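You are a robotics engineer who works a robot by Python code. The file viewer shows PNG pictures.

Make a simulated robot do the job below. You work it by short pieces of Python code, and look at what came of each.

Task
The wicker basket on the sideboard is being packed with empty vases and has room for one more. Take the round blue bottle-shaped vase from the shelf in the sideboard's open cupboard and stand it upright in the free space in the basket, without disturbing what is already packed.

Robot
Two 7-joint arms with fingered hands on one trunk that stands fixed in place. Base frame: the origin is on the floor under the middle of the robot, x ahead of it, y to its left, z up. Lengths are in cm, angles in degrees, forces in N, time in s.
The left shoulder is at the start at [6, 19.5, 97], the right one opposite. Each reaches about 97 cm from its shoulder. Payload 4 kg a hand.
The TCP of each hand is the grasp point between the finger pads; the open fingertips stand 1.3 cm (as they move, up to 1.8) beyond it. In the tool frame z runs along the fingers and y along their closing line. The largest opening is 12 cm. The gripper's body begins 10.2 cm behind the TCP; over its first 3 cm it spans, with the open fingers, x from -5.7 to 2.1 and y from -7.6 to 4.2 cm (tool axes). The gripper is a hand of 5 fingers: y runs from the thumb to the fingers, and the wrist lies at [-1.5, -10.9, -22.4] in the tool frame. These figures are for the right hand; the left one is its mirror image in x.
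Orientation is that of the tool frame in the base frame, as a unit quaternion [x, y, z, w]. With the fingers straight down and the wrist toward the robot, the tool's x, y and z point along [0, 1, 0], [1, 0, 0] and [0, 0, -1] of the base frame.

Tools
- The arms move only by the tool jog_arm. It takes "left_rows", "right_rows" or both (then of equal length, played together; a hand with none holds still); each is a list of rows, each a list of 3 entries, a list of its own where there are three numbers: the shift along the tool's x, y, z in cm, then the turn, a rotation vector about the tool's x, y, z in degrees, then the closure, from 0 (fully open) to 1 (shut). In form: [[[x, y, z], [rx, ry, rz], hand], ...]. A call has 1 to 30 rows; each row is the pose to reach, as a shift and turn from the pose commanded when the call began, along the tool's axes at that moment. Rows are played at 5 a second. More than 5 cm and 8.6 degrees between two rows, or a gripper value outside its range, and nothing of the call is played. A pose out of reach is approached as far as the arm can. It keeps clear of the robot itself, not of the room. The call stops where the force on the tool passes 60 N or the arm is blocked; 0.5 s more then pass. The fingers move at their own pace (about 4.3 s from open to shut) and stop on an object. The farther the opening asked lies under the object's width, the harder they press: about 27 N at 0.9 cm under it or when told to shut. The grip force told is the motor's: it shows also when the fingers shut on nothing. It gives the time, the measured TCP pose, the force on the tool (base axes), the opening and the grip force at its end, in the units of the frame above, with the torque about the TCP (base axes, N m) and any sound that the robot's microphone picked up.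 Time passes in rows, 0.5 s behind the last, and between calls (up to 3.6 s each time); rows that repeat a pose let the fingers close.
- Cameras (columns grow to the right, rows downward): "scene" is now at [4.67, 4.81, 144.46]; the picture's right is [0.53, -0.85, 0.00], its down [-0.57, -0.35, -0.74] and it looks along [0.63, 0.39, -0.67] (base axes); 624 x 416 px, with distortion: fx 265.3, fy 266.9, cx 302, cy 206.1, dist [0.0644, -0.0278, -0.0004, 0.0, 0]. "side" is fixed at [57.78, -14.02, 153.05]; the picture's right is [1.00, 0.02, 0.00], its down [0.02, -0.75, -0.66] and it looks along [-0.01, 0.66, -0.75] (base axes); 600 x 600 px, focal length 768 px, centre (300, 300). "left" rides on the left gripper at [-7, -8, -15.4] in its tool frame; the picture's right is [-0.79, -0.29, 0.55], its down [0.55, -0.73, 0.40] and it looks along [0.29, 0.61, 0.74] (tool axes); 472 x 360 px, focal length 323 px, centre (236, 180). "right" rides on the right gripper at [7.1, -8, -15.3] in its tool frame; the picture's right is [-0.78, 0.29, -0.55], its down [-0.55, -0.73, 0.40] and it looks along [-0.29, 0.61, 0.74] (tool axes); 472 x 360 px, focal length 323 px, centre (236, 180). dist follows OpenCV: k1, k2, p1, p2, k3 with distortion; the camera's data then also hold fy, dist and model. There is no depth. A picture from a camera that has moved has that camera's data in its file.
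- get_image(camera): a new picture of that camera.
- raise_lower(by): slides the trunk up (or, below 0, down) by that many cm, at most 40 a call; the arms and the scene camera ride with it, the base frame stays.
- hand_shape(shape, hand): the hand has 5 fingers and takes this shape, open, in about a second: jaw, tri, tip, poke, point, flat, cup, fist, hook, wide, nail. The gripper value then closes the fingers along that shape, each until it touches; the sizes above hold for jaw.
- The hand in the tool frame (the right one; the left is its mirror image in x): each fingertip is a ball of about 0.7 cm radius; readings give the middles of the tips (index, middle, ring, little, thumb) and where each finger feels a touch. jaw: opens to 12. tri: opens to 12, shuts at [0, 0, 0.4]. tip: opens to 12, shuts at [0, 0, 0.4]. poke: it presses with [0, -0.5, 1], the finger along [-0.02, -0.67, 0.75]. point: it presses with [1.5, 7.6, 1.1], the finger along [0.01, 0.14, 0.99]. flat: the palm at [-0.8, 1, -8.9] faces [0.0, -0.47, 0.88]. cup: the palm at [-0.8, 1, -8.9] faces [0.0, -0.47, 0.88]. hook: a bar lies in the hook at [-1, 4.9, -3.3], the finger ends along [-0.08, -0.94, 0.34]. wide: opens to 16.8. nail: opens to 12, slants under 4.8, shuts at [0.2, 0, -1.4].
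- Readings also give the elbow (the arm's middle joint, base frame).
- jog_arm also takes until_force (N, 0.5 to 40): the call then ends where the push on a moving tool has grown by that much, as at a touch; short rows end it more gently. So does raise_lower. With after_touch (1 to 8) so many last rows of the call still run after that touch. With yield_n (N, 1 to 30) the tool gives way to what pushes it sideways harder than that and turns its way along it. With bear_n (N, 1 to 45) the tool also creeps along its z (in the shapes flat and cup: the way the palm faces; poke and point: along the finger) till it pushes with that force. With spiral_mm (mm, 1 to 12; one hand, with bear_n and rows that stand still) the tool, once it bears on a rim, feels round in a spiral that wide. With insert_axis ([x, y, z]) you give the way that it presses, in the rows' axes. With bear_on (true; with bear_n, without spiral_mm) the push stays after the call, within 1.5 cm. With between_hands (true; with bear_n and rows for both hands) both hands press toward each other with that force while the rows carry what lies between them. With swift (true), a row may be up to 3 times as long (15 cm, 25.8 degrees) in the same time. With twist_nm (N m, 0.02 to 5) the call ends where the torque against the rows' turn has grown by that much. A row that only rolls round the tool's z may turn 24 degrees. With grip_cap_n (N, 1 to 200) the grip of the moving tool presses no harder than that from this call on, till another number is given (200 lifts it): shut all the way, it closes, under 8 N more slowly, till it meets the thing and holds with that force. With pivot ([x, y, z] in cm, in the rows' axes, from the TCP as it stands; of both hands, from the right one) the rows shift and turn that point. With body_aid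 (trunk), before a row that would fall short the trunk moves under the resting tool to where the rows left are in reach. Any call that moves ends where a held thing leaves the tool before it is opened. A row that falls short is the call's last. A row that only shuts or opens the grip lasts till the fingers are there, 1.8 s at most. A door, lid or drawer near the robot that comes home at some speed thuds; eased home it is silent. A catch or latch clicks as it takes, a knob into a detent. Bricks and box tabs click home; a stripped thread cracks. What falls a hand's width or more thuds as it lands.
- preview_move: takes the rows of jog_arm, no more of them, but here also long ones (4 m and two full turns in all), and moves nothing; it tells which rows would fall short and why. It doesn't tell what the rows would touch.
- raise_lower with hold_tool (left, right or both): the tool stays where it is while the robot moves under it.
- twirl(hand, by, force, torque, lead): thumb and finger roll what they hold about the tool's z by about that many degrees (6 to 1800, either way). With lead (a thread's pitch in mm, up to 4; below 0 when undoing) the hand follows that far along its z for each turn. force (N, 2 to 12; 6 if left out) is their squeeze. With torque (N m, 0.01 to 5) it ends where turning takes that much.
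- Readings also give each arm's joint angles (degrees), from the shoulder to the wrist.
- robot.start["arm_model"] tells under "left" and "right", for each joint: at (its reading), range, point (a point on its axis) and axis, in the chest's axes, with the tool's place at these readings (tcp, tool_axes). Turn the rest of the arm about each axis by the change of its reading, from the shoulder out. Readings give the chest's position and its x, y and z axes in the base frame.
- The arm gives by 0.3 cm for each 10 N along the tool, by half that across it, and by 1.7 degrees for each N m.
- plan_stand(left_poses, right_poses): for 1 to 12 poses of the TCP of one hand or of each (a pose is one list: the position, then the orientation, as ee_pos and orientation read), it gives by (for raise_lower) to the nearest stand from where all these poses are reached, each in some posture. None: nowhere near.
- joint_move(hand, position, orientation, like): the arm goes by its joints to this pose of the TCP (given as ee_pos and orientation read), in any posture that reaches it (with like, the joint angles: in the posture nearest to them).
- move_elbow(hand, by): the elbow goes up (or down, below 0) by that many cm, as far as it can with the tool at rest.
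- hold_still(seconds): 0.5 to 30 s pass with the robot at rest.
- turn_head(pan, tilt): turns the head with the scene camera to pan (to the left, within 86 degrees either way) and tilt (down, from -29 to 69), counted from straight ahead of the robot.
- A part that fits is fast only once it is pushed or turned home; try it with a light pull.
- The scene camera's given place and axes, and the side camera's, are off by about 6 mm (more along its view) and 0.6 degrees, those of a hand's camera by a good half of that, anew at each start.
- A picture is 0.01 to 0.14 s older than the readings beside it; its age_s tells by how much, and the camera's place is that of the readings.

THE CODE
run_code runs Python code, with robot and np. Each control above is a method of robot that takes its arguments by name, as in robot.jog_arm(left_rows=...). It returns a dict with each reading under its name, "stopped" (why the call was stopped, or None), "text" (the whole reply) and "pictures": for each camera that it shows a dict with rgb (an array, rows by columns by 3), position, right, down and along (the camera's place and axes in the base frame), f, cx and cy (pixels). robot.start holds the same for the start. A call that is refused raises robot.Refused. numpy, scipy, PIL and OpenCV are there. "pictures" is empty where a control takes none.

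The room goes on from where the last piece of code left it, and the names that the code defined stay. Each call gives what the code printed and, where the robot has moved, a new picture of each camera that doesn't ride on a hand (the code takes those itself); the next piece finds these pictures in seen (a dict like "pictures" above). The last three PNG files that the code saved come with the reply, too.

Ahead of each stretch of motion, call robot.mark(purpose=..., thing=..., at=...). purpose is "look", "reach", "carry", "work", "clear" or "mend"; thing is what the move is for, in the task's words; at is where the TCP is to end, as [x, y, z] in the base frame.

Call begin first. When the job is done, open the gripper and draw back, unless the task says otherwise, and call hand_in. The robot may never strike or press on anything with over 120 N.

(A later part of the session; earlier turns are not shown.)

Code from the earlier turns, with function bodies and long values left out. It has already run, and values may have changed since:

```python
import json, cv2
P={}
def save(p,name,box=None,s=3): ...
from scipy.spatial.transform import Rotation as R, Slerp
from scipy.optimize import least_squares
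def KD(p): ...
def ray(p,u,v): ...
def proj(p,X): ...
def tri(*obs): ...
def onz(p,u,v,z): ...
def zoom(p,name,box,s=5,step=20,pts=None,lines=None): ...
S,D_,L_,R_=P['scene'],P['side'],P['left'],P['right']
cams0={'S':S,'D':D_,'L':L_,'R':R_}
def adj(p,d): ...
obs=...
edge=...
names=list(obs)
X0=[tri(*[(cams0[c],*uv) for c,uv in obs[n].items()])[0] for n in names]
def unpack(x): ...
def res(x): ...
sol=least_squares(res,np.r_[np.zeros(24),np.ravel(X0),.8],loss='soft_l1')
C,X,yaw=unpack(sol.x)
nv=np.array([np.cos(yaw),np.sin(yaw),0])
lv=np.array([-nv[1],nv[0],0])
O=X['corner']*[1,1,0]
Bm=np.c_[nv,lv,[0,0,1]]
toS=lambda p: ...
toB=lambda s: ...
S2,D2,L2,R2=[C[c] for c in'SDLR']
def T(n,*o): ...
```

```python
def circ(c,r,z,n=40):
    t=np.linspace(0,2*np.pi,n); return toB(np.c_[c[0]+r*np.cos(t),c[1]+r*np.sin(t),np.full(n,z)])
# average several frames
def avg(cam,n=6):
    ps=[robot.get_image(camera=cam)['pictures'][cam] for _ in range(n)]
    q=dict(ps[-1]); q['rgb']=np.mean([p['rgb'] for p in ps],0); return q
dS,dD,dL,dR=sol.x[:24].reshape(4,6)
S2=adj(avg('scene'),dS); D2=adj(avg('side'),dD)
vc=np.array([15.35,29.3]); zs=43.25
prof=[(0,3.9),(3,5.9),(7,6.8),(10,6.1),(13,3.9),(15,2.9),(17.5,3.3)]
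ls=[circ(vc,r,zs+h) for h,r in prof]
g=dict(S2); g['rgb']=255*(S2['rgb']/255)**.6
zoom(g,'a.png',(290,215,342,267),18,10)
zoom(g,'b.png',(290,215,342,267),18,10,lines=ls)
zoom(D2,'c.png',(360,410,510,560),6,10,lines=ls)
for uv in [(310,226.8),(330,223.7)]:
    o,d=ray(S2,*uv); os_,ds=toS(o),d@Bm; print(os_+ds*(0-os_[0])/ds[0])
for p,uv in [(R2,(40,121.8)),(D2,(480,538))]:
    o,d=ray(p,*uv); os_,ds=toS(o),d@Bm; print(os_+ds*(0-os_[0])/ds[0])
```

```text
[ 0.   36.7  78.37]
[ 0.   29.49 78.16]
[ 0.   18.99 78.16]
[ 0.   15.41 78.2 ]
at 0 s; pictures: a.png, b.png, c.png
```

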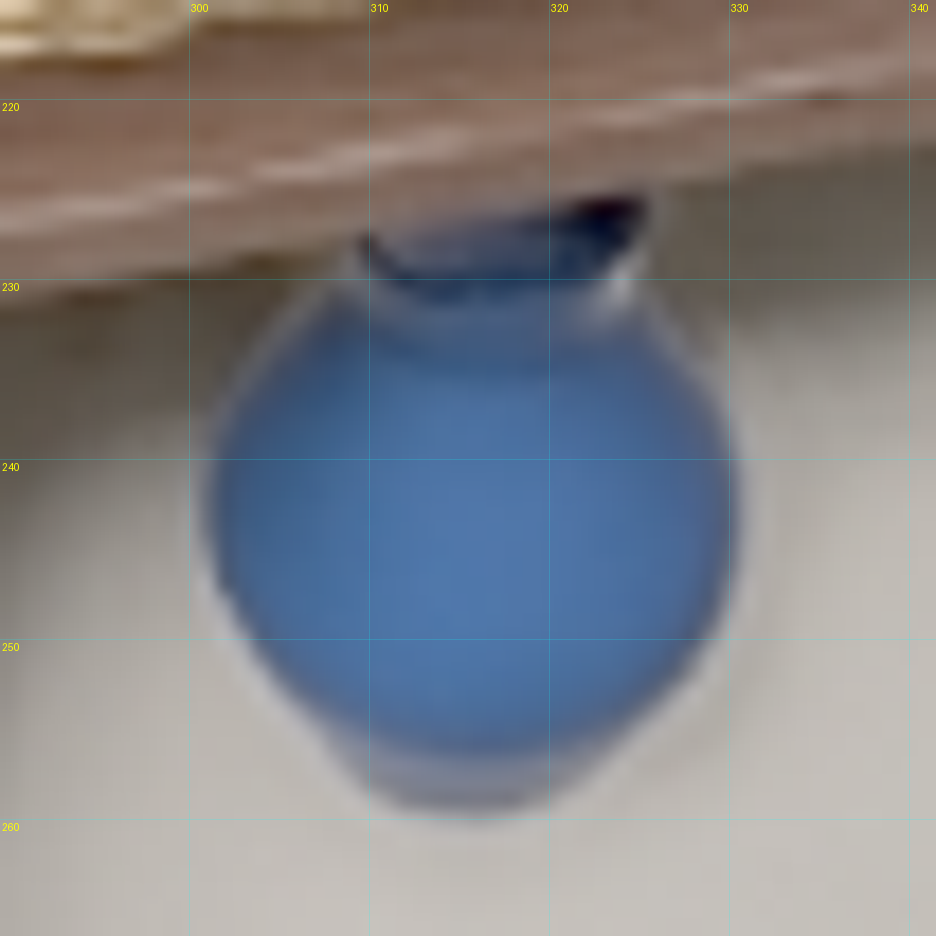

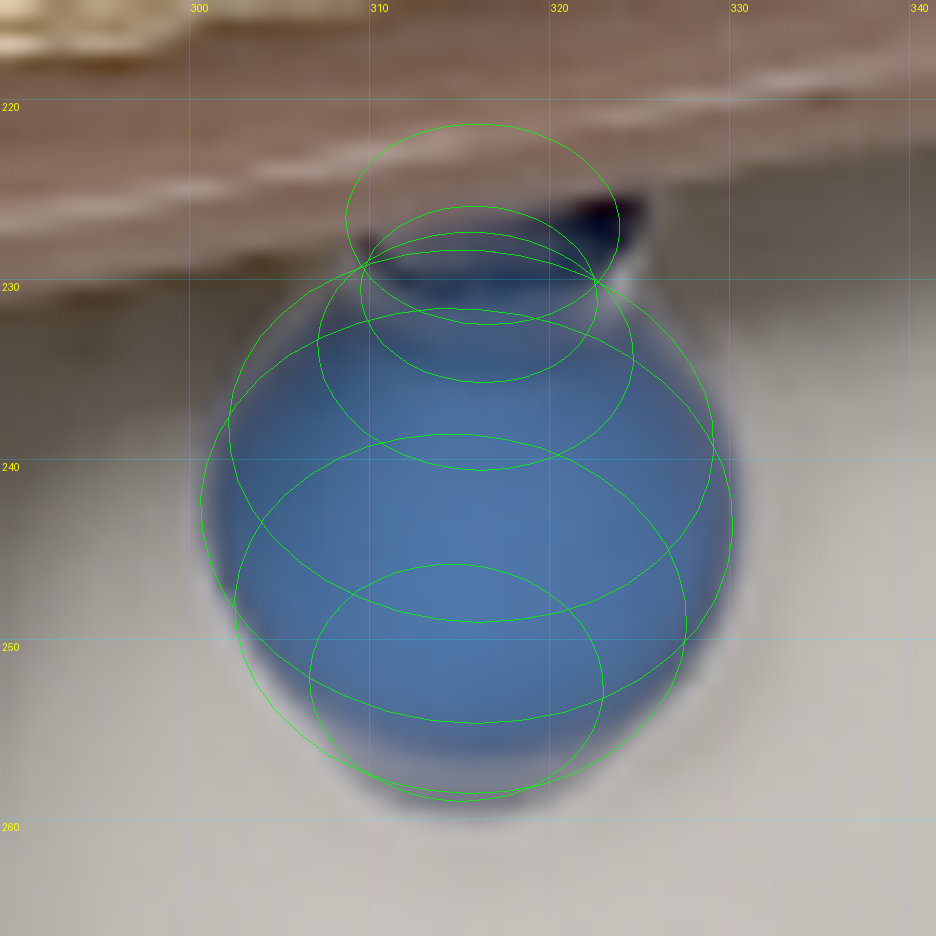

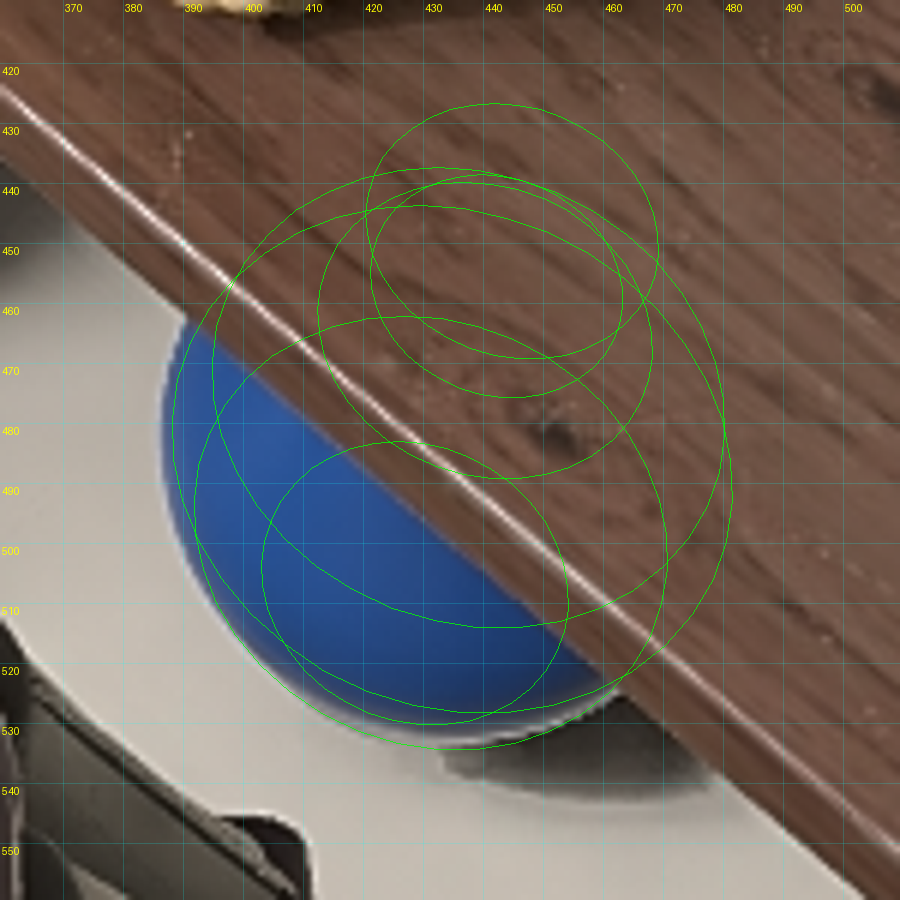

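```python
AM=robot.start['arm_model']; chest=np.array(robot.start['chest position']); CA=np.array(robot.start['chest axes']).T
def fk(q,h='left',ch=None):
    m=AM[h]; Rm=np.eye(3); t=np.zeros(3); pts=[]
    for i in range(7):
        p=np.array(m['point'][i]); a=np.array(m['axis'][i]); a=a/np.linalg.norm(a); pts.append(Rm@p+t)
        Ri=R.from_rotvec(a*np.radians(q[i]-m['at'][i])).as_matrix()
        t=Rm@(p-Ri@p)+t; Rm=Rm@Ri
    c=chest if ch is None else ch
    return CA@(Rm@np.array(m['tcp'])+t)+c, CA@Rm@np.array(m['tool_axes']).T, np.array(pts)@CA.T+c
q0=np.array(AM['left']['at']); print(fk(q0))
rng=np.array(AM['left']['range'])
def ik(p,Rt,qs,w=.003):
    def f(q):
        a,b,_=fk(q); return np.r_[a-p,30*R.from_matrix(b@Rt.as_matrix().T).as_rotvec(),w*(q-qs)]
    s=least_squares(f,np.clip(qs,rng[:,0]+.1,rng[:,1]-.1),bounds=(rng[:,0],rng[:,1])); return s.x,np.linalg.norm(f(s.x)[:6])
def ori(yawS,pitch):
    y,p=np.radians([yawS,pitch]); z=np.array([np.cos(y)*np.cos(p),np.sin(y)*np.cos(p),-np.sin(p)]); yy=np.array([-np.sin(y),np.cos(y),0])
    return R.from_matrix(Bm@np.c_[np.cross(yy,z),yy,z])
from scipy.interpolate import PchipInterpolator
def path(W,n):
    W=np.array(W,float); d=np.maximum(np.linalg.norm(np.diff(W[:,:3],axis=0),axis=1)/4,np.linalg.norm(np.diff(W[:,3:5],axis=0),axis=1)/7)
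    s=np.r_[0,np.cumsum(d)]; f=PchipInterpolator(s,W)
    v=np.ones(n); k=min(3,n//3)
    for i in range(k): v[i]=v[-1-i]=(i+1)/(k+1)
    return f(np.cumsum(v)/v.sum()*s[-1])
st=toS(robot.start['left_ee_pos']); print(st,ori(-135,90).as_quat())
W=[[*st,-135,90],[-10,50,106,-105,75],[-16,44,88,-65,48],[-13,40,70,-42,29],[-3,36,61,-35,25]]
pp=path(W,28); q=q0
for w in list(pp)+[[14.7,29.2,58.7,-35,25],[-10,38,61,-35,25],[-11,42,85,-35,25],[-9,46,109,-35,25],[12.6,47,109,-35,25],[12.6,47,96,-35,25]]:
    w=np.array(w);q,e=ik(toB(w[:3]),ori(*w[3:5]),q); pts=toS(fk(q)[2]); print(w.round(0),q.round(0),round(e,2),'el',pts[3].round(0),'wr',pts[5].round(0))
print(toS(fk(np.array(AM['right']['at']),'right')[2]))
cmd=[np.array(robot.start['left_ee_pos']),R.from_quat(robot.start['left_orientation'])]
def rows(pp,g):
    out=[]
    for i,w in enumerate(pp):
        out.append([cmd[1].inv().apply(toB(w[:3])-cmd[0]).tolist(),np.degrees((cmd[1].inv()*ori(*w[3:5])).as_rotvec()).tolist(),float(g if np.isscalar(g) else g[i])])
    return out
print(robot.preview_move(left_rows=rows(list(pp)+[np.array([14.7,29.2,58.7,-35,25])],0)))
```

```text
(array([ 46.89,  50.05, 111.07]), array([[-0.,  1.,  0.],
       [ 1.,  0.,  0.],
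       [ 0.,  0., -1.]]), array([[  5.98,  13.72,  81.4 ],
       [  5.98,  19.41,  97.  ],
       [  4.93,  22.65, 107.01],
       [  6.03,  31.52, 130.3 ],
       [ 15.96,  36.79, 134.27],
       [ 36.02,  51.54, 133.43],
       [ 40.23,  51.55, 127.85]]))
[  1.81  57.04 111.05] [ 0.71  0.71 -0.    0.  ]
[   1.   57.  111. -134.   89.] [ 21.  -7.   2.  88.  -4.  57. -24.] 0.0 el [-41.  73. 130.] wr [ -5.  65. 133.]
[  -0.   56.  111. -131.   88.] [ 21.  -9.   3.  92.  -6.  56. -19.] 0.0 el [-42.  73. 131.] wr [ -7.  65. 133.]
[  -2.   55.  110. -127.   87.] [ 22. -11.   6.  97.  -8.  53. -12.] 0.0 el [-44.  74. 131.] wr [ -9.  64. 133.]
[  -4.   54.  110. -122.   84.] [ 23. -15.   9. 103. -10.  50.  -2.] 0.0 el [-46.  74. 131.] wr [-11.  63. 132.]
[  -6.   53.  109. -117.   82.] [ 25. -18.  12. 108. -11.  47.   6.] 0.0 el [-48.  75. 131.] wr [-14.  62. 131.]
[  -8.   51.  108. -112.   79.] [ 28. -21.  16. 114. -12.  44.  14.] 0.0 el [-49.  75. 131.] wr [-16.  61. 129.]
[  -9.   50.  107. -108.   76.] [ 30. -23.  19. 119. -12.  40.  22.] 0.0 el [-51.  74. 131.] wr [-18.  60. 128.]
[ -10.   50.  105. -103.   74.] [ 33. -25.  22. 123. -12.  36.  29.] 0.0 el [-52.  74. 131.] wr [-19.  60. 126.]
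[-12.  49. 104. -98.  71.] [ 36. -27.  26. 128. -12.  32.  35.] 0.0 el [-54.  73. 131.] wr [-21.  59. 125.]
[-13.  48. 102. -93.  68.] [ 40. -30.  30. 133. -11.  27.  42.] 0.0 el [-55.  72. 131.] wr [-23.  58. 122.]
[-13.  47. 100. -88.  65.] [ 45. -32.  35. 138. -10.  21.  48.] 0.0 el [-57.  70. 131.] wr [-25.  58. 120.]
[-14.  47.  98. -84.  62.] [ 51. -34.  41. 143.  -7.  14.  54.] 0.0 el [-58.  68. 131.] wr [-26.  57. 117.]
[-15.  46.  96. -79.  58.] [ 58. -37.  49. 147.  -0.   7.  56.] 0.0 el [-59.  65. 131.] wr [-28.  57. 114.]
[-15.  45.  93. -75.  55.] [ 67. -39.  57. 147.  26.   3.  38.] 0.0 el [-59.  62. 131.] wr [-30.  56. 111.]
[-16.  45.  91. -70.  52.] [ 70. -36.  61. 147.  53.  -3.  16.] 0.01 el [-57.  61. 131.] wr [-31.  55. 108.]
[-16.  44.  89. -66.  49.] [ 27. -14.  25. 147.  73. -30. -11.] 0.62 el [-46.  73. 131.] wr [-32.  54. 105.]
[-16.  43.  86. -62.  45.] [  5.  -4.   8. 147.  68. -44.   2.] 1.94 el [-40.  72. 130.] wr [-32.  52. 102.]
[-16.  43.  83. -57.  42.] [ 14.  10.  22. 147.  61. -58.  18.] 2.67 el [-33.  67. 129.] wr [-33.  49.  98.]
[-15.  42.  79. -53.  38.] [-26.  28. -18. 147.  56. -63.  47.] 2.14 el [-34.  54. 127.] wr [-34.  48.  92.]
[-15.  42.  76. -49.  34.] [-34.  46. -25. 147.  52. -68.  71.] 0.12 el [-36.  44. 123.] wr [-36.  49.  87.]
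[-14.  41.  73. -45.  31.] [-30.  55. -22. 142.  55. -72.  77.] 0.0 el [-35.  40. 118.] wr [-36.  47.  83.]
[-13.  40.  70. -42.  29.] [-27.  62. -20. 136.  57. -74.  80.] 0.0 el [-34.  37. 114.] wr [-35.  46.  80.]
[-12.  39.  68. -40.  28.] [-25.  67. -19. 130.  59. -74.  80.] 0.0 el [-33.  36. 112.] wr [-35.  44.  77.]
[-10.  38.  66. -38.  27.] [-22.  70. -20. 124.  60. -74.  80.] 0.0 el [-32.  36. 109.] wr [-33.  43.  74.]
[ -7.  37.  64. -37.  26.] [-20.  73. -20. 117.  60. -72.  78.] 0.0 el [-31.  36. 107.] wr [-31.  41.  72.]
[ -5.  37.  62. -36.  25.] [-18.  75. -21. 112.  60. -70.  76.] 0.0 el [-30.  36. 106.] wr [-29.  40.  70.]
[ -4.  36.  61. -35.  25.] [-16.  76. -21. 109.  60. -69.  75.] 0.0 el [-29.  36. 105.] wr [-27.  39.  70.]
[ -3.  36.  61. -35.  25.] [-16.  76. -22. 107.  60. -69.  74.] 0.0 el [-29.  36. 104.] wr [-26.  39.  69.]
[ 15.  29.  59. -35.  25.] [ -2.  82. -23.  68.  62. -51.  48.] 0.0 el [-23.  40.  98.] wr [-9. 32. 67.]
[-10  38  61 -35  25] [-18.  78. -16. 115.  62. -77.  80.] 0.0 el [-31.  35. 104.] wr [-33.  41.  69.]
[-11  42  85 -35  25] [-30.  28. -20. 142.  67. -73.  55.] 0.0 el [-35.  53. 128.] wr [-34.  45.  93.]
[ -9  46 109 -35  25] [-31. -21. -12. 131.  84. -74.  -8.] 0.0 el [-42.  82. 127.] wr [-32.  49. 117.]
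[ 13.  47. 109. -35.  25.] [-15.   1. -27. 102.  81. -40. -13.] 0.0 el [-37.  70. 130.] wr [-11.  50. 117.]
[ 13.  47.  96. -35.  25.] [ -8.  14. -26. 112.  58. -42.  21.] 0.0 el [-33.  64. 128.] wr [-11.  50. 104.]
[[-72.44  40.85  81.39]
 [-76.47  36.82  97.01]
 [-75.62  32.57 106.65]
 [-69.89  22.4  128.69]
 [-58.63  19.83 131.69]
 [-34.27  23.36 127.87]
 [-31.3   20.37 122.27]]
{'stopped': None, 'text': 'left hand would fall short: row 16, 17, 18, 19, 20, 21, 22, 23, 24, 25, 26, 27, 28, 29 (row 16: joint 4 at its end (1 is at the shoulder); short by 1.1 cm and 3.0 degrees; another posture of the arm reaches the last pose; with body_aid the robot looks for a place from which the rows are in reach)\nleft fingertips at the last pose, as now bent (base frame): [[75.4, 46.2, 59.1], [74.6, 46.1, 57.5], [73.5, 46.0, 56.2], [71.2, 45.7, 55.6], [77.2, 32.9, 58.7]]', 'left hand would fall short': 'row 16, 17, 18, 19, 20, 21, 22, 23, 24, 25, 26, 27, 28, 29 (row 16: joint 4 at its end (1 is at the shoulder); short by 1.1 cm and 3.0 degrees; another posture of the arm reaches the last pose; with body_aid the robot looks for a place from which the rows are in reach)', 'left fingertips at the last pose, as now bent (base frame)': [[75.4, 46.2, 59.1], [74.6, 46.1, 57.5], [73.5, 46.0, 56.2], [71.2, 45.7, 55.6], [77.2, 32.9, 58.7]], 'pictures': {}}
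at 0 s; pictures: scene, side
```

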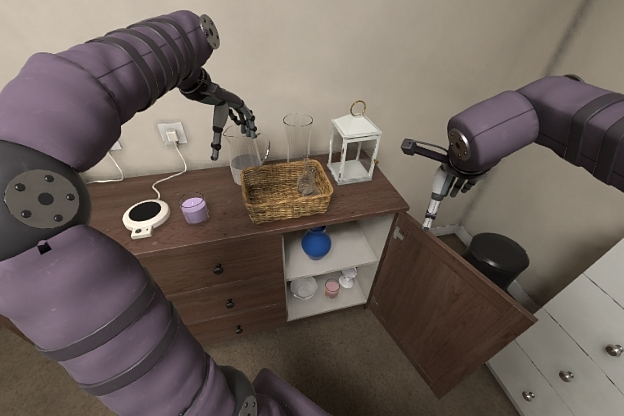

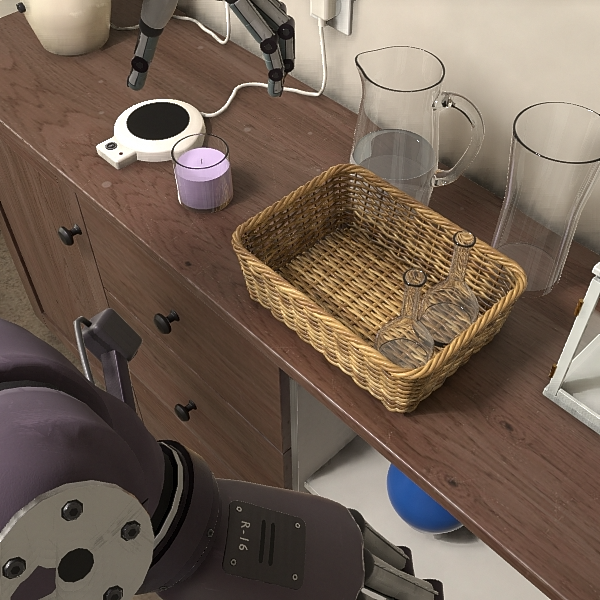

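```python
# hand as spheres (tool frame, left)
HP=[]
for x in(-1.2,1.2,3,4.7):
    for y,z in[(6.8,.4),(7.7,-3),(7,-6),(4,-9.5),(2,-12),(-3,-13)]: HP.append([x,y,z,1.1])
for y,z,r in[(-6.7,.2,.8),(-6.5,-4,1),(-6,-8,1.6),(-5.5,-12,2)]: HP.append([0,y,z,r])
HP+=[[-7.5,-8.5,-16,2.8],[1.5,-6.7,-16.8,5],[1.5,-10.9,-22.4,6.5]]
HP=np.array(HP)
boxes={'top':([0,0,78.1],[42,170,80.3]),'left':([1,45.6,0],[42,170,79]),'right':([2,0,0],[42,2.3,79]),'shelf':([4.4,0,41],[42,46,43.25]),'basketF':([1,27.5,80],[3,58,90.6]),'basketL':([1,56,80],[24,58,90.6]),'jug':([25,43,80],[40,63,102]),'glass':([7,32.7,80],[18.3,35.7,96.2])}
def clear(w):
    p=toS(toB(w[:3])+ori(*w[3:5]).apply(HP[:,:3]))
    d={k:(np.linalg.norm(np.maximum(np.maximum(np.array(lo)-p,p-np.array(hi)),0),axis=1)-HP[:,3]).min() for k,(lo,hi) in boxes.items()}
    k=min(d,key=d.get); return k,round(d[k],1)
W=[[*st,-135,90],[-8,47,105,-102,76],[-13,39,90,-58,50],[-12,35,72,-32,30],[0,32.5,60,-25,25]]
pp=path(W,27); q=q0
for w in list(pp)+[[14.7,29.2,60.5,-25,25],[-10,34,61,-25,25],[-10,39,85,-25,25],[-9,46,109,-25,25],[12.6,47,109,-25,25],[12.6,47,96,-25,25]]:
    w=np.array(w);q,e=ik(toB(w[:3]),ori(*w[3:5]),q); pts=toS(fk(q)[2]); print(w.round(0),q.round(0),round(e,2),'el',pts[3].round(0),'wr',pts[5].round(0),clear(w))
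print(robot.preview_move(left_rows=rows(list(pp)+[np.array([14.7,29.2,58.7,-25,25])],0))['text'])
def steps(pp):
    ps=[cmd[0]]+[toB(w[:3]) for w in pp]; rs=[cmd[1]]+[ori(*w[3:5]) for w in pp]
    return max(np.linalg.norm(np.diff(ps,axis=0),axis=1)),max(np.degrees((a.inv()*b).magnitude()) for a,b in zip(rs,rs[1:]))
print(steps(pp))
rr=rows(pp,0); print(np.linalg.norm(np.diff([r[1] for r in rr],axis=0),axis=1).max())
full=list(pp[1::2])+[np.array(w) for w in [[14.7,29.2,60.5,-25,25],[-10,34,61,-25,25],[-10,36,73,-25,25],[-10,39,85,-25,25],[-10,42,97,-25,25],[-9,46,109,-25,25],[12.6,47,109,-25,25],[12.6,47,96,-25,25]]]
print(robot.preview_move(left_rows=rows(full,0))['text'])
```

```text
[   1.   57.  111. -134.   89.] [ 21.  -7.   2.  88.  -5.  57. -23.] 0.0 el [-41.  73. 130.] wr [ -5.  65. 133.] ('jug', np.float64(16.6))
[   0.   56.  110. -131.   88.] [ 21.  -8.   4.  92.  -7.  55. -17.] 0.0 el [-42.  73. 131.] wr [ -7.  64. 133.] ('jug', np.float64(17.3))
[  -1.   54.  110. -126.   87.] [ 22. -11.   7.  97. -10.  52.  -8.] 0.0 el [-43.  74. 131.] wr [ -8.  63. 132.] ('basketL', np.float64(17.6))
[  -3.   52.  109. -120.   84.] [ 23. -13.  11. 104. -13.  48.   3.] 0.0 el [-45.  74. 131.] wr [-11.  61. 131.] ('basketF', np.float64(16.4))
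[  -5.   50.  108. -115.   82.] [ 25. -15.  15. 109. -17.  44.  14.] 0.0 el [-46.  74. 131.] wr [-13.  59. 130.] ('basketF', np.float64(15.0))
[  -7.   49.  107. -109.   79.] [ 28. -17.  20. 115. -19.  41.  26.] 0.0 el [-47.  74. 131.] wr [-15.  58. 128.] ('basketF', np.float64(13.6))
[  -8.   47.  105. -103.   77.] [ 32. -19.  24. 120. -22.  37.  37.] 0.0 el [-49.  73. 131.] wr [-17.  56. 127.] ('basketF', np.float64(12.2))
[ -9.  46. 104. -98.  74.] [ 36. -20.  29. 124. -25.  33.  47.] 0.0 el [-50.  73. 131.] wr [-18.  55. 125.] ('basketF', np.float64(10.8))
[-10.  45. 103. -92.  71.] [ 42. -22.  35. 129. -28.  28.  58.] 0.0 el [-51.  71. 132.] wr [-20.  54. 123.] ('basketF', np.float64(9.5))
[-10.  44. 101. -87.  68.] [ 49. -25.  43. 134. -30.  23.  69.] 0.0 el [-53.  69. 132.] wr [-22.  53. 121.] ('basketF', np.float64(8.5))
[-11.  43.  99. -81.  65.] [ 58. -29.  52. 138. -30.  17.  79.] 0.0 el [-54.  66. 132.] wr [-24.  52. 119.] ('basketF', np.float64(7.7))
[-12.  42.  97. -76.  62.] [ 68. -34.  61. 142. -27.  10.  87.] 0.0 el [-56.  62. 132.] wr [-25.  51. 116.] ('basketF', np.float64(7.3))
[-12.  41.  95. -71.  58.] [ 76. -41.  70. 145. -22.   4.  94.] 0.0 el [-58.  57. 130.] wr [-27.  50. 114.] ('basketF', np.float64(7.1))
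[-13.  40.  93. -65.  55.] [ 83. -48.  79. 147. -12.  -2.  98.] 0.0 el [-60.  53. 129.] wr [-29.  48. 111.] ('basketF', np.float64(6.6))
[-13.  39.  91. -60.  52.] [ 89. -55.  88. 147.   2.  -5.  97.] 0.0 el [-61.  48. 126.] wr [-30.  47. 108.] ('basketF', np.float64(6.4))
[-13.  39.  88. -55.  48.] [ 93. -62.  96. 147.  11.  -9. 104.] 0.0 el [-62.  44. 123.] wr [-31.  45. 104.] ('basketF', np.float64(6.7))
[-13.  38.  85. -49.  44.] [ 97. -72. 105. 145.  22. -12. 111.] 0.0 el [-63.  39. 118.] wr [-32.  44. 100.] ('basketF', np.float64(6.9))
[-13.  37.  82. -43.  39.] [ 99. -84. 113. 142.  33. -11. 118.] 0.0 el [-65.  36. 111.] wr [-34.  42.  94.] ('top', np.float64(6.4))
[-13.  36.  78. -38.  35.] [104. -84. 113. 132.  86. -10.  69.] 0.02 el [-62.  34. 110.] wr [-34.  39.  89.] ('top', np.float64(6.4))
[-12.  35.  74. -34.  32.] [109. -84. 120. 127.  98. -19.  63.] 0.0 el [-59.  33. 110.] wr [-35.  38.  85.] ('top', np.float64(7.1))
[-12.  35.  71. -31.  30.] [116. -84. 126. 122. 100. -28.  64.] 0.0 el [-56.  32. 109.] wr [-35.  36.  81.] ('top', np.float64(8.6))
[-10.  34.  68. -29.  28.] [123. -84. 132. 116.  99. -35.  66.] 0.0 el [-52.  31. 108.] wr [-34.  35.  78.] ('left', np.float64(8.3))
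[ -8.  34.  66. -27.  27.] [129. -84. 134. 111.  99. -38.  64.] 1.12 el [-49.  30. 107.] wr [-32.  33.  76.] ('left', np.float64(7.1))
[ -5.  33.  63. -26.  26.] [129. -84. 130. 108. 105. -34.  57.] 4.46 el [-48.  30. 107.] wr [-30.  32.  77.] ('left', np.float64(5.5))
[ -3.  33.  62. -25.  25.] [129. -84. 127. 107. 109. -30.  52.] 7.06 el [-48.  30. 107.] wr [-29.  32.  77.] ('left', np.float64(4.3))
[ -1.  33.  61. -25.  25.] [129. -84. 125. 107. 112. -28.  49.] 8.81 el [-48.  30. 107.] wr [-28.  31.  78.] ('left', np.float64(3.8))
[  0.  33.  60. -25.  25.] [129. -84. 124. 106. 113. -27.  47.] 9.68 el [-48.  30. 107.] wr [-28.  31.  78.] ('left', np.float64(3.5))
[ 15.  29.  60. -25.  25.] [129. -84. 105. 105. 157. -11.  -3.] 18.6 el [-47.  31. 108.] wr [-20.  29.  85.] ('top', np.float64(1.2))
[-10  34  61 -25  25] [129. -84. 138. 110. 104. -41.  63.] 4.47 el [-49.  30. 107.] wr [-34.  33.  74.] ('left', np.float64(8.3))
[-10  39  85 -25  25] [112. -56. 118. 130.  97. -41.  50.] 0.0 el [-52.  41. 123.] wr [-34.  38.  93.] ('basketF', np.float64(6.2))
[ -9  46 109 -25  25] [ 63. -40.  56. 128. 113. -42. -11.] 0.01 el [-60.  63. 131.] wr [-33.  45. 117.] ('basketF', np.float64(15.3))
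[ 13.  47. 109. -25.  25.] [ 55.   7.  51.  99.  79. -60. -11.] 0.0 el [-34.  71. 128.] wr [-11.  46. 117.] ('jug', np.float64(10.0))
[ 13.  47.  96. -25.  25.] [ 52.  20.  48. 109.  61. -67.   8.] 0.0 el [-27.  71. 124.] wr [-11.  46. 104.] ('basketL', np.float64(1.3))
left hand would fall short: row 23, 24, 25, 26, 27, 28 (row 23: joint 1, 2 at its end (1 is at the shoulder); short by 1.0 cm and 1.0 degrees; another posture of the arm reaches the last pose; with body_aid the robot looks for a place from which the rows are in reach)
left fingertips at the last pose, as now bent (base frame): [[74.2, 46.0, 59.1], [73.5, 45.8, 57.5], [72.4, 45.4, 56.2], [70.2, 44.8, 55.6], [78.3, 33.2, 58.7]]
(np.float64(3.8931536821774997), np.float64(7.337095963952217))
7.533676574210241
left hand would fall short: row 12, 13, 14, 15, 16 (row 12: joint 1, 2 at its end (1 is at the shoulder); short by 4.7 cm and 3.0 degrees; another posture of the arm reaches the last pose; with body_aid the robot looks for a place from which the rows are in reach)
left fingertips at the last pose, as now bent (base frame): [[60.1, 57.2, 96.3], [59.4, 56.9, 94.8], [58.3, 56.6, 93.5], [56.1, 55.9, 92.9], [64.2, 44.4, 95.9]]
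at 0 s; pictures: scene, side
```

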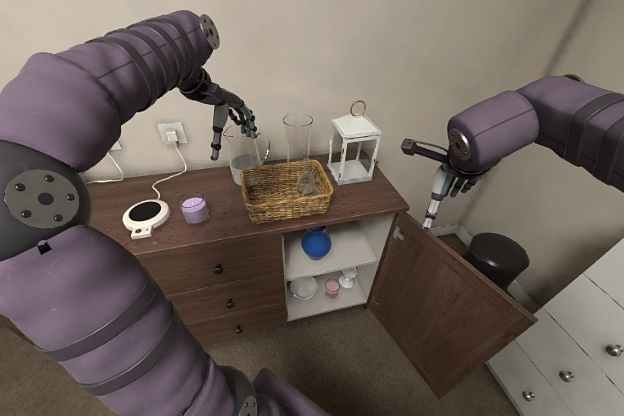

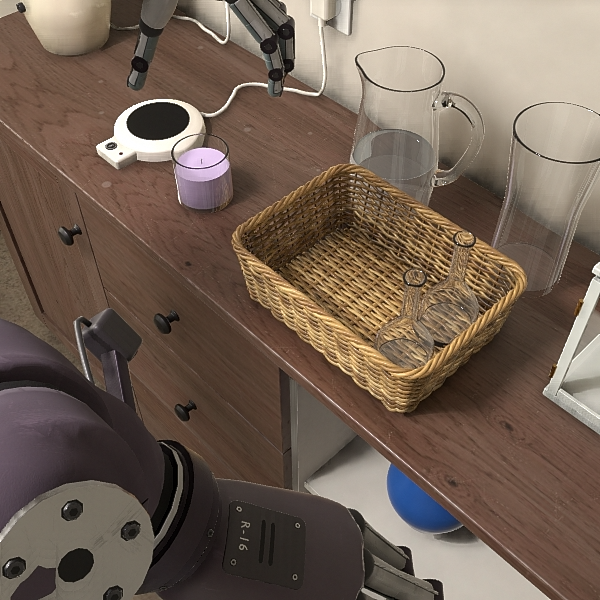

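```python
def fkJ(q):
    m=AM['left']; Rm=np.eye(3); t=np.zeros(3); pts=[];ax=[]
    for i in range(7):
        p=np.array(m['point'][i]); a=np.array(m['axis'][i]); a=a/np.linalg.norm(a); pts.append(Rm@p+t); ax.append(Rm@a)
        Ri=cv2.Rodrigues(a*np.radians(q[i]-m['at'][i]))[0]
        t=Rm@(p-Ri@p)+t; Rm=Rm@Ri
    e=CA@(Rm@np.array(m['tcp'])+t)+chest; pts=np.array(pts)@CA.T+chest; ax=np.array(ax)@CA.T
    return e,CA@Rm@np.array(m['tool_axes']).T,pts,np.r_[np.cross(ax,e-pts).T,ax.T]
def track(pp,q):
    out=[]
    for w in pp:
        p=toB(w[:3]); Rt=ori(*w[3:5]).as_matrix()
        for k in (.25,.33,.5,1,1):
            e,Rm,pts,J=fkJ(q); err=np.r_[p-e,cv2.Rodrigues(Rt@Rm.T)[0].ravel()]
            q=q+k*np.degrees(np.linalg.pinv(J)@err)
        out.append((q,toS(pts)))
    return out
import itertools
back=path([[14.7,29.2,60.5,-25,25],[-7,34,61,-25,25],[-10,35,70,-25,25],[-10,38,85,-25,25],[-9.5,44,104,-25,25],[0,47,110,-25,25],[12.6,47,109,-25,25],[12.6,47,96,-25,25]],30)
for w1,w2 in itertools.product([[-3,44,104,-110,82],[-4,42,104,-120,85],[-3,46,104,-95,85],[-5,44,102,-100,90],[0,45,106,-100,75]],[[-11,36,90,-75,62],[-11,36,88,-60,70],[-11,38,85,-60,65]]):
    W=[[*st,-135,90],w1,w2,[-11,34,71,-34,36],[0,32.5,60,-25,25]]
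    pp=path(W,27); o=track(pp,q0); Q=np.array([a for a,b in o]); E=np.array([b[3] for a,b in o])
    print(w1,w2,Q[-1].round(0),'maxJ4',Q[:,3].max().round(),'minJ2',Q[:,1].min().round(),'dq',np.abs(np.diff(Q,axis=0)).max().round(),E[-1].round(),'elb-rcam',np.linalg.norm(E-[-26,27.4,120.7],axis=1).min().round(),min(clear(w)[1] for w in pp))
```

```text
[-3, 44, 104, -110, 82] [-11, 36, 90, -75, 62] [  22.   75.    9.  110. -138.   97.  241.] maxJ4 150.0 minJ2 -9.0 dq 21.0 [-16.  51.  98.] elb-rcam 31.0 3.5
[-3, 44, 104, -110, 82] [-11, 36, 88, -60, 70] [  20.   74.    7.  110. -136.   95.  242.] maxJ4 146.0 minJ2 -8.0 dq 17.0 [-17.  50.  99.] elb-rcam 29.0 3.5
[-3, 44, 104, -110, 82] [-11, 38, 85, -60, 65] [  22.   74.    8.  110. -138.   96.  241.] maxJ4 149.0 minJ2 -9.0 dq 18.0 [-16.  51.  98.] elb-rcam 30.0 2.8
[-4, 42, 104, -120, 85] [-11, 36, 90, -75, 62] [  21.   74.    8.  110. -137.   96.  242.] maxJ4 150.0 minJ2 -8.0 dq 22.0 [-16.  51.  98.] elb-rcam 30.0 3.5
[-4, 42, 104, -120, 85] [-11, 36, 88, -60, 70] [  18.   74.    5.  110. -135.   94.  243.] maxJ4 147.0 minJ2 -7.0 dq 17.0 [-17.  50.  99.] elb-rcam 28.0 3.5
[-4, 42, 104, -120, 85] [-11, 38, 85, -60, 65] [  20.   74.    7.  110. -137.   95.  242.] maxJ4 149.0 minJ2 -8.0 dq 18.0 [-16.  50.  99.] elb-rcam 29.0 2.9
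[-3, 46, 104, -95, 85] [-11, 36, 90, -75, 62] [  22.   75.    9.  110. -138.   97.  241.] maxJ4 150.0 minJ2 -9.0 dq 23.0 [-16.  51.  98.] elb-rcam 31.0 3.5
[-3, 46, 104, -95, 85] [-11, 36, 88, -60, 70] [  20.   74.    7.  110. -136.   95.  242.] maxJ4 147.0 minJ2 -9.0 dq 17.0 [-16.  50.  99.] elb-rcam 29.0 3.5
[-3, 46, 104, -95, 85] [-11, 38, 85, -60, 65] [  21.   74.    8.  110. -137.   96.  241.] maxJ4 149.0 minJ2 -9.0 dq 19.0 [-16.  51.  98.] elb-rcam 30.0 2.7
[-5, 44, 102, -100, 90] [-11, 36, 90, -75, 62] [  22.   74.    9.  110. -138.   96.  241.] maxJ4 150.0 minJ2 -10.0 dq 21.0 [-16.  51.  98.] elb-rcam 30.0 3.5
[-5, 44, 102, -100, 90] [-11, 36, 88, -60, 70] [  20.   74.    7.  110. -136.   95.  242.] maxJ4 147.0 minJ2 -10.0 dq 17.0 [-17.  50.  99.] elb-rcam 29.0 3.5
[-5, 44, 102, -100, 90] [-11, 38, 85, -60, 65] [  21.   74.    8.  110. -137.   96.  242.] maxJ4 149.0 minJ2 -10.0 dq 17.0 [-16.  51.  98.] elb-rcam 30.0 2.9
[0, 45, 106, -100, 75] [-11, 36, 90, -75, 62] [  22.   74.    9.  110. -138.   96.  241.] maxJ4 150.0 minJ2 -9.0 dq 24.0 [-16.  51.  98.] elb-rcam 30.0 3.4
[0, 45, 106, -100, 75] [-11, 36, 88, -60, 70] [  19.   74.    6.  110. -135.   94.  243.] maxJ4 146.0 minJ2 -7.0 dq 21.0 [-17.  50.  99.] elb-rcam 29.0 3.4
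[0, 45, 106, -100, 75] [-11, 38, 85, -60, 65] [  21.   74.    8.  110. -137.   96.  242.] maxJ4 148.0 minJ2 -8.0 dq 22.0 [-16.  51.  99.] elb-rcam 30.0 2.2
at 0 s; pictures: none, as the robot has not moved
```

```python
from scipy.optimize import minimize
pre=np.array([0,32.5,60,-25,25.])
q1,e=ik(toB(pre[:3]),ori(*pre[3:]),np.array([20,74,7,110,44,-95,62.])); print(q1,e)
RH=np.array([[-26,27.4,120.7,3],[-30,21.4,106,1.5],[-29,21,115,3],[-34.3,23.4,128,7.5],[-21,12,106,3],[-46,21.5,130,7]])
LO=np.array([b[0] for b in boxes.values()]);HI=np.array([b[1] for b in boxes.values()])
def clr(e,Rm):
    p=toS(e+HP[:,:3]@Rm.T)
    d=np.linalg.norm(np.maximum(np.maximum(LO[:,None]-p,p-HI[:,None]),0),axis=2)+np.minimum(np.maximum(LO[:,None]-p,p-HI[:,None]).max(2),0)-HP[:,3]
    d2=np.linalg.norm(p[:,None]-RH[:,:3],axis=2)-HP[:,3:]-RH[:,3]
    return d.min(),d2.min()
ss=np.linspace(0,1,25)
def curve(x,s):
    s=s[:,None]; c=x.reshape(3,7); return q0+(q1-q0)*s+c[0]*np.sin(np.pi*s)+c[1]*np.sin(2*np.pi*s)+c[2]*np.sin(3*np.pi*s)
def cost(x):
    Q=curve(x,ss); F=[fkJ(q) for q in Q]; r=[]
    for s,q,f in zip(ss,Q,F):
        a,b=clr(f[0],f[1]); r+=[3*max(0,min(5.5,3.3+12*(1-s))-a),2*max(0,8-b),2*max(0,q[3]-141)]
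    r+=list(.25*np.diff(Q,axis=0).ravel()); r+=list(.8*np.diff([f[0] for f in F],axis=0).ravel())
    r+=list(15*np.diff([f[1] for f in F],axis=0).ravel())
    return np.array(r)
x0=np.zeros((3,7)); x0[0,3]=42; x0[0,1]=-12
so=least_squares(cost,x0.ravel(),max_nfev=25)
sf=np.linspace(0,1,300); F=[fkJ(q) for q in curve(so.x,sf)]
d=[max(np.linalg.norm(a[0]-b[0])/4.5,np.degrees(R.from_matrix(a[1].T@b[1]).magnitude())/7.5) for a,b in zip(F,F[1:])]; cs=np.r_[0,np.cumsum(d)]; print(cs[-1])
n=28; v=np.ones(n); v[:3]=[.25,.5,.75]; v[-3:]=[.75,.5,.25]
Q=curve(so.x,np.interp(np.cumsum(v)/v.sum()*cs[-1],cs,sf)); poses=[]
for q in Q:
    f=fkJ(q); poses.append((f[0],R.from_matrix(f[1]))); print(q.round(0),toS(f[0]).round(0),np.round(clr(f[0],f[1]),1),toS(f[2][3]).round())
def rowsP(ps,g): return [[cmd[1].inv().apply(p-cmd[0]).tolist(),np.degrees((cmd[1].inv()*r).as_rotvec()).tolist(),float(g)] for p,r in ps]
PW=lambda ws:[(toB(np.array(w[:3],float)),ori(*w[3:5])) for w in ws]
print(robot.preview_move(left_rows=rowsP(poses,0))['text'])
print(robot.preview_move(left_rows=rowsP(poses[1::2]+PW([[14.7,29.2,58.7,-25,25]])+PW(back[1::2]),0))['text'])
```

```text
[ 14.01  74.53  13.61  93.33  50.25 -90.05  46.44] 0.0007873183909178062
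19.56277419044034
[ 21.  -7.   1.  89.  -3.  57. -25.] [  1.  57. 111.] [16.7 28.8] [-41.  73. 130.]
[ 21.  -8.   1.  92.  -2.  55. -23.] [ -0.  56. 110.] [17.2 27.7] [-42.  73. 130.]
[ 21. -10.   2.  97.   0.  51. -21.] [ -2.  54. 108.] [15.9 26.2] [-43.  74. 131.]
[ 21. -13.   3. 104.   3.  47. -18.] [ -4.  53. 106.] [13.4 24.4] [-44.  74. 131.]
[ 21. -15.   3. 110.   5.  42. -15.] [ -6.  51. 104.] [11.  22.6] [-45.  75. 131.]
[ 21. -16.   4. 116.   8.  38. -12.] [ -9.  49. 102.] [ 8.5 21.1] [-46.  75. 131.]
[ 21. -17.   5. 122.  10.  32. -10.] [-10.  48.  99.] [ 6.5 19.7] [-47.  75. 131.]
[ 21. -17.   6. 127.  13.  26.  -7.] [-12.  46.  97.] [ 5.4 18.6] [-46.  75. 131.]
[ 20. -15.   7. 131.  16.  20.  -4.] [-14.  44.  94.] [ 5.4 17.8] [-46.  75. 131.]
[ 20. -12.   8. 135.  20.  12.  -2.] [-15.  42.  91.] [ 5.3 17.5] [-44.  74. 131.]
[ 19.  -8.   9. 138.  23.   4.   1.] [-15.  40.  88.] [ 6.3 17.7] [-42.  73. 131.]
[ 18.  -3.  10. 140.  26.  -4.   4.] [-16.  39.  85.] [ 7.  18.4] [-39.  71. 130.]
[ 17.   3.  11. 141.  29. -13.   7.] [-16.  38.  83.] [ 6.5 18.8] [-36.  70. 130.]
[ 17.   9.  11. 141.  32. -22.  10.] [-15.  37.  80.] [ 6.4 18.5] [-33.  68. 129.]
[ 16.  15.  12. 141.  34. -30.  14.] [-15.  36.  77.] [ 5.8 18.6] [-30.  65. 127.]
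[ 15.  21.  12. 139.  36. -38.  17.] [-14.  35.  75.] [ 5.3 19.1] [-28.  63. 125.]
[ 15.  28.  12. 137.  38. -46.  21.] [-13.  35.  73.] [ 5.4 19.9] [-25.  61. 123.]
[ 14.  33.  13. 135.  40. -53.  24.] [-12.  34.  71.] [ 5.4 20.9] [-24.  59. 121.]
[ 14.  39.  13. 132.  41. -59.  28.] [-10.  34.  69.] [ 5.7 21.9] [-22.  57. 119.]
[ 14.  44.  13. 128.  43. -65.  31.] [-9. 33. 68.] [ 6.2 23.1] [-21.  55. 116.]
[ 14.  50.  13. 123.  44. -70.  34.] [-7. 33. 67.] [ 5.7 23.8] [-20.  53. 114.]
[ 14.  54.  13. 118.  45. -74.  36.] [-6. 33. 65.] [ 5.2 24.7] [-19.  52. 111.]
[ 14.  59.  13. 113.  46. -78.  39.] [-4. 32. 64.] [ 4.7 25.9] [-19.  50. 109.]
[ 14.  64.  13. 108.  47. -82.  41.] [-3. 32. 63.] [ 4.4 27.3] [-18.  49. 106.]
[ 14.  68.  14. 102.  49. -85.  43.] [-2. 32. 62.] [ 4.  28.9] [-18.  48. 104.]
[ 14.  71.  14.  98.  49. -88.  45.] [-1. 32. 61.] [ 3.8 30.3] [-18.  47. 102.]
[ 14.  73.  14.  95.  50. -89.  46.] [-0. 32. 60.] [ 3.6 31.2] [-18.  47. 101.]
[ 14.  75.  14.  93.  50. -90.  46.] [-0. 33. 60.] [ 3.5 31.7] [-18.  47. 100.]
every row is in reach
left fingertips at the last pose, as now bent (base frame): [[61.5, 37.9, 60.4], [60.8, 37.7, 58.8], [59.7, 37.4, 57.5], [57.5, 36.7, 56.9], [65.6, 25.2, 60.0]]
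every row is in reach
left fingertips at the last pose, as now bent (base frame): [[60.1, 57.2, 96.3], [59.4, 56.9, 94.8], [58.3, 56.6, 93.5], [56.1, 55.9, 92.9], [64.2, 44.4, 95.9]]
at 0 s; pictures: scene, side
```

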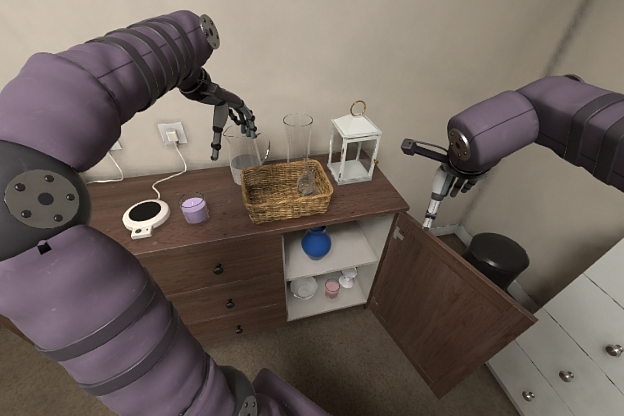

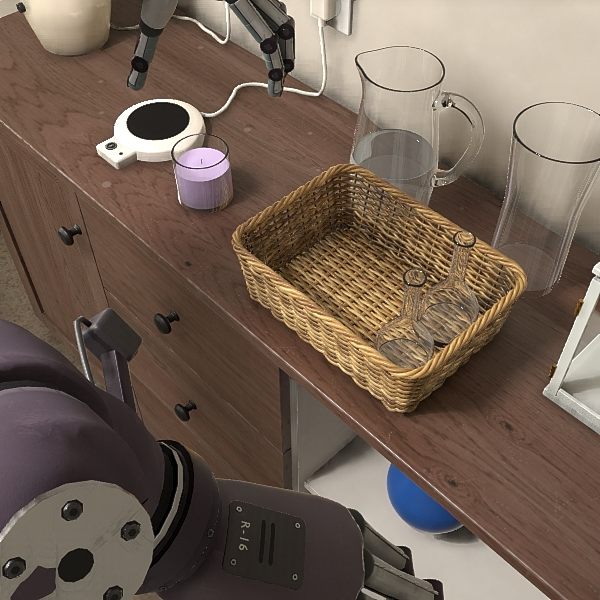

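```python
L2=adj(avg('left'),dL)
def go(ps,g,**k):
    r=robot.jog_arm(left_rows=rowsP(ps,g),**k)
    if r['stopped'] is None: cmd[0],cmd[1]=ps[-1]
    else: cmd[0],cmd[1]=np.array(r['left_ee_pos']),R.from_quat(r['left_orientation'])
    print('\n'.join(l for l in r['text'].split('\n') if not l.startswith('right_'))); print('S:',toS(r['left_ee_pos']),'stopped',r['stopped']); return r
robot.mark(purpose='reach',thing='round blue bottle-shaped vase',at=toB(pre[:3]).tolist())
r=go(poses,0)
L3=avg('left'); zoom(L3,'a.png',(0,0,472,360),2.5)
```

```text
time: 6.5
left_ee_pos: [63.14, 31.32, 59.98]
left_orientation: [-0.145, 0.832, 0.092, 0.528]
left_force: [0.1, -0.1, 0.0]
left_torque: [0.0, 0.02, 0.0]
left_finger_gap: 11.95
left_grasp_force: 0.1
left_shape: jaw
left_fingertips: [[-0.63, 6.74, 0.51], [1.23, 6.69, 0.53], [2.77, 6.83, 0.03], [4.32, 6.92, -1.72], [-0.01, -6.73, 0.24]]
left_joint angles: [14.2, 74.4, 14.1, 93.9, 50.0, -90.6, 46.4]
left_elbow: [40.01, 28.84, 99.88]
left joints allow a turn about the tool's z of: [340.0, -350.0]
trunk travel left (down, up): [-39.2, 19.8]
chest position: [0.21, 0.09, 96.92]
chest axes: [[1.0, 0.0, -0.0022], [0.0, 1.0, -0.0004], [0.0022, 0.0004, 1.0]]
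head pan, tilt: [32.0, 41.8]
S: [-0.11 32.34 59.98] stopped None
at 7 s; pictures: scene, side, a.png
```

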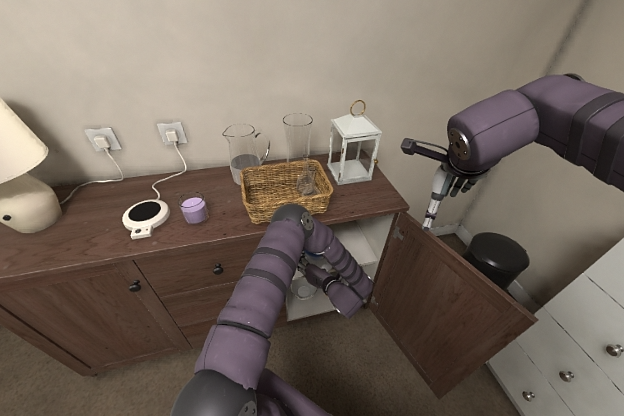

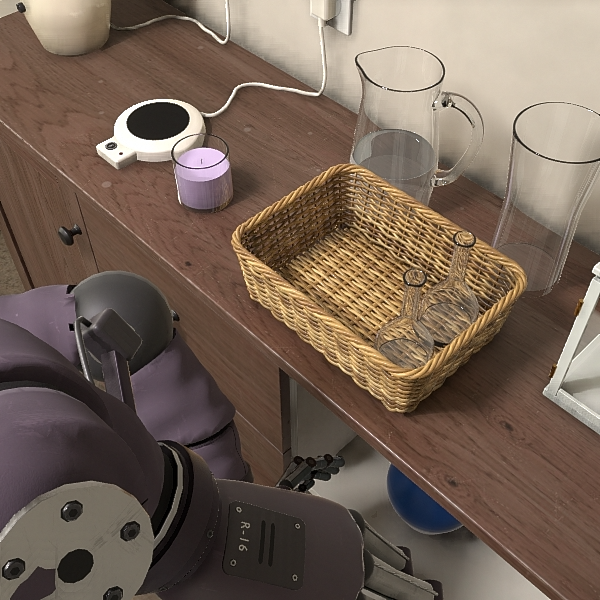

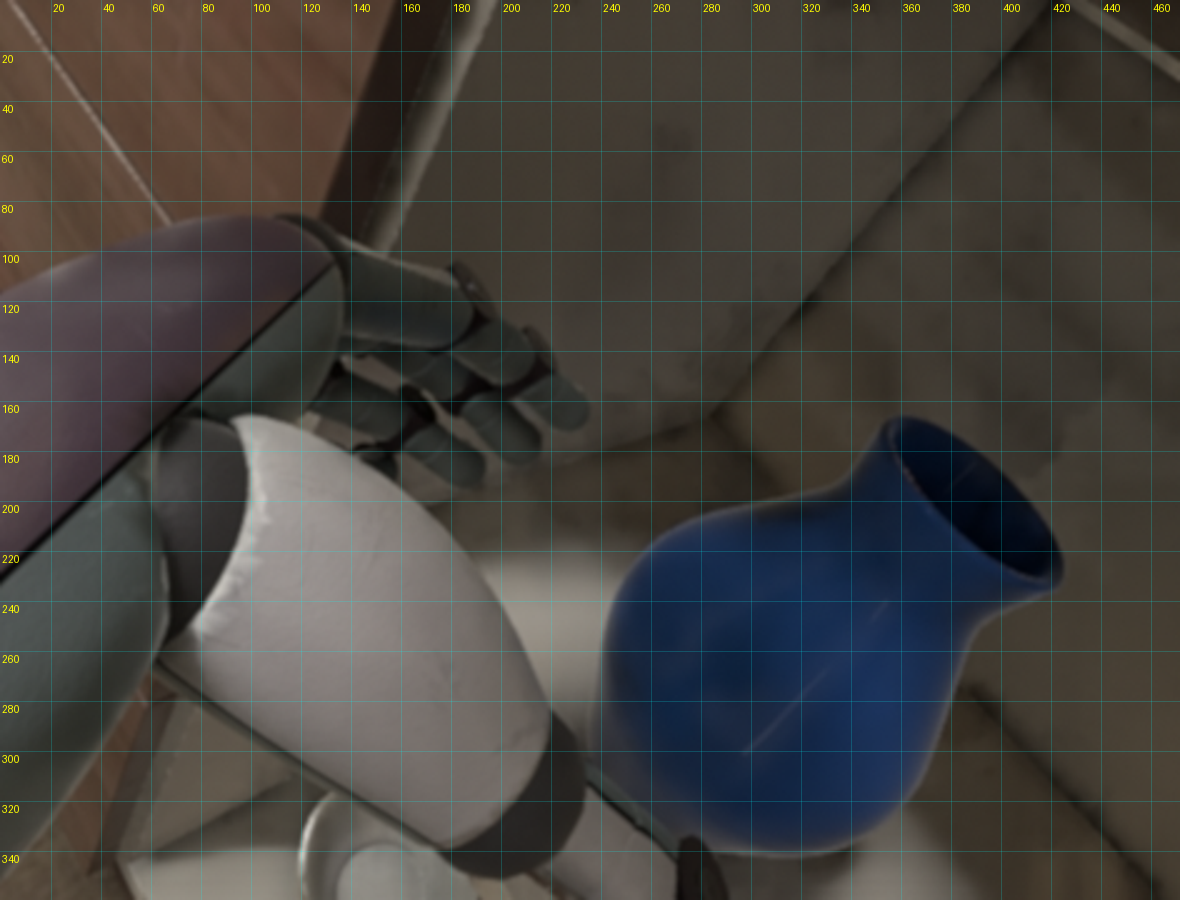

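```python
pL=np.array([(868,450),(850,477),(830,489),(790,497),(740,506),(690,518),(650,543),(620,585),(605,640),(603,690),(1030,597),(995,614),(975,635),(962,670),(948,715),(930,762),(905,808),(870,838),(820,855),(770,856)])/2.5-.5
rimL=np.array([(885,424),(905,416),(950,428),(1000,465),(1040,515),(1063,565),(1055,589),(1020,586),(970,555),(925,511),(893,464)])/2.5-.5
pS=np.array([(325,305),(270,360),(225,430),(205,510),(222,600),(275,690),(340,760),(400,803),(470,815),(560,795),(620,745),(690,675),(730,590),(740,510),(722,420),(680,355),(640,310)])/18+[290,215]-.5
rimS=np.array([(348,240),(375,290),(470,325),(570,315),(630,270),(655,200)])/18+[290,215]-.5
pD=np.array([(185,322),(165,380),(162,450),(180,540),(230,630),(300,700),(380,737),(460,748),(540,735),(615,697)])/6+[360,410]-.5
hk=np.array([0,2,5,8,11,13.5,15,16,17,19.5])/19.5
def rs(p,uv):
    o,d=ray(p,*uv); return toS(o),d@Bm
sil=[rs(L3,u) for u in pL]+[rs(S2,u) for u in pS]+[rs(D2,u) for u in pD]; wS=[1/.08]*len(pL)+[1/.35]*len(pS)+[1/.2]*len(pD)
rim=[rs(L3,u) for u in rimL]+[rs(S2,u) for u in rimS]; wR=[1/.15]*len(rimL)+[1/.5]*len(rimS)
from scipy.interpolate import CubicSpline
def vres(x):
    c=x[:2];H=x[2];f=CubicSpline(hk*H,x[3:]); h=np.linspace(0,H,400); rr=f(h); out=[]
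    for (o,d),w in zip(sil,wS):
        pts=o+d*((zs+h-o[2])/d[2])[:,None]; out.append(w*(np.linalg.norm(pts[:,:2]-c,axis=1)-rr).min())
    for (o,d),w in zip(rim,wR):
        p=o+d*(zs+H-o[2])/d[2]; out.append(w*(np.linalg.norm(p[:2]-c)-x[-1]))
    return np.r_[out,.5*f(hk*H,2)]
vs=least_squares(vres,[14.8,29.2,19.3,3.7,5.2,6.5,6.8,5.5,3.8,3,2.8,2.9,3.7]); print(vs.x,hk*vs.x[2],vs.cost)
vc=vs.x[:2];H=vs.x[2];vf=CubicSpline(hk*H,vs.x[3:]); print(np.c_[np.arange(0,H,1),vf(np.arange(0,H,1))].T)
ls=[circ(vc,vf(h),zs+h) for h in np.linspace(0,H,14)]
g=dict(L3); g['rgb']=255*(L3['rgb']/255)**.6
zoom(g,'a.png',(200,130,472,360),4,lines=ls+[toB([[4.45,45.5,zs],[42,45.5,zs]])])
zoom(D2,'c.png',(360,410,510,560),5,10,lines=ls)
```

```text
[14.59 29.53 19.55  3.78  4.14  6.    6.92  6.17  4.72  3.92  3.41  3.22  3.8 ] [ 0.    2.01  5.01  8.02 11.03 13.54 15.04 16.04 17.04 19.55] 38.52826461566903
[[ 0.    1.    2.    3.    4.    5.    6.    7.    8.    9.   10.   11.   12.   13.   14.   15.   16.   17.   18.   19.  ]
 [ 3.78  3.79  4.14  4.7   5.36  5.99  6.48  6.79  6.92  6.85  6.6   6.18  5.63  5.03  4.47  3.94  3.43  3.23  3.33  3.61]]
at 7 s; pictures: a.png, c.png
```

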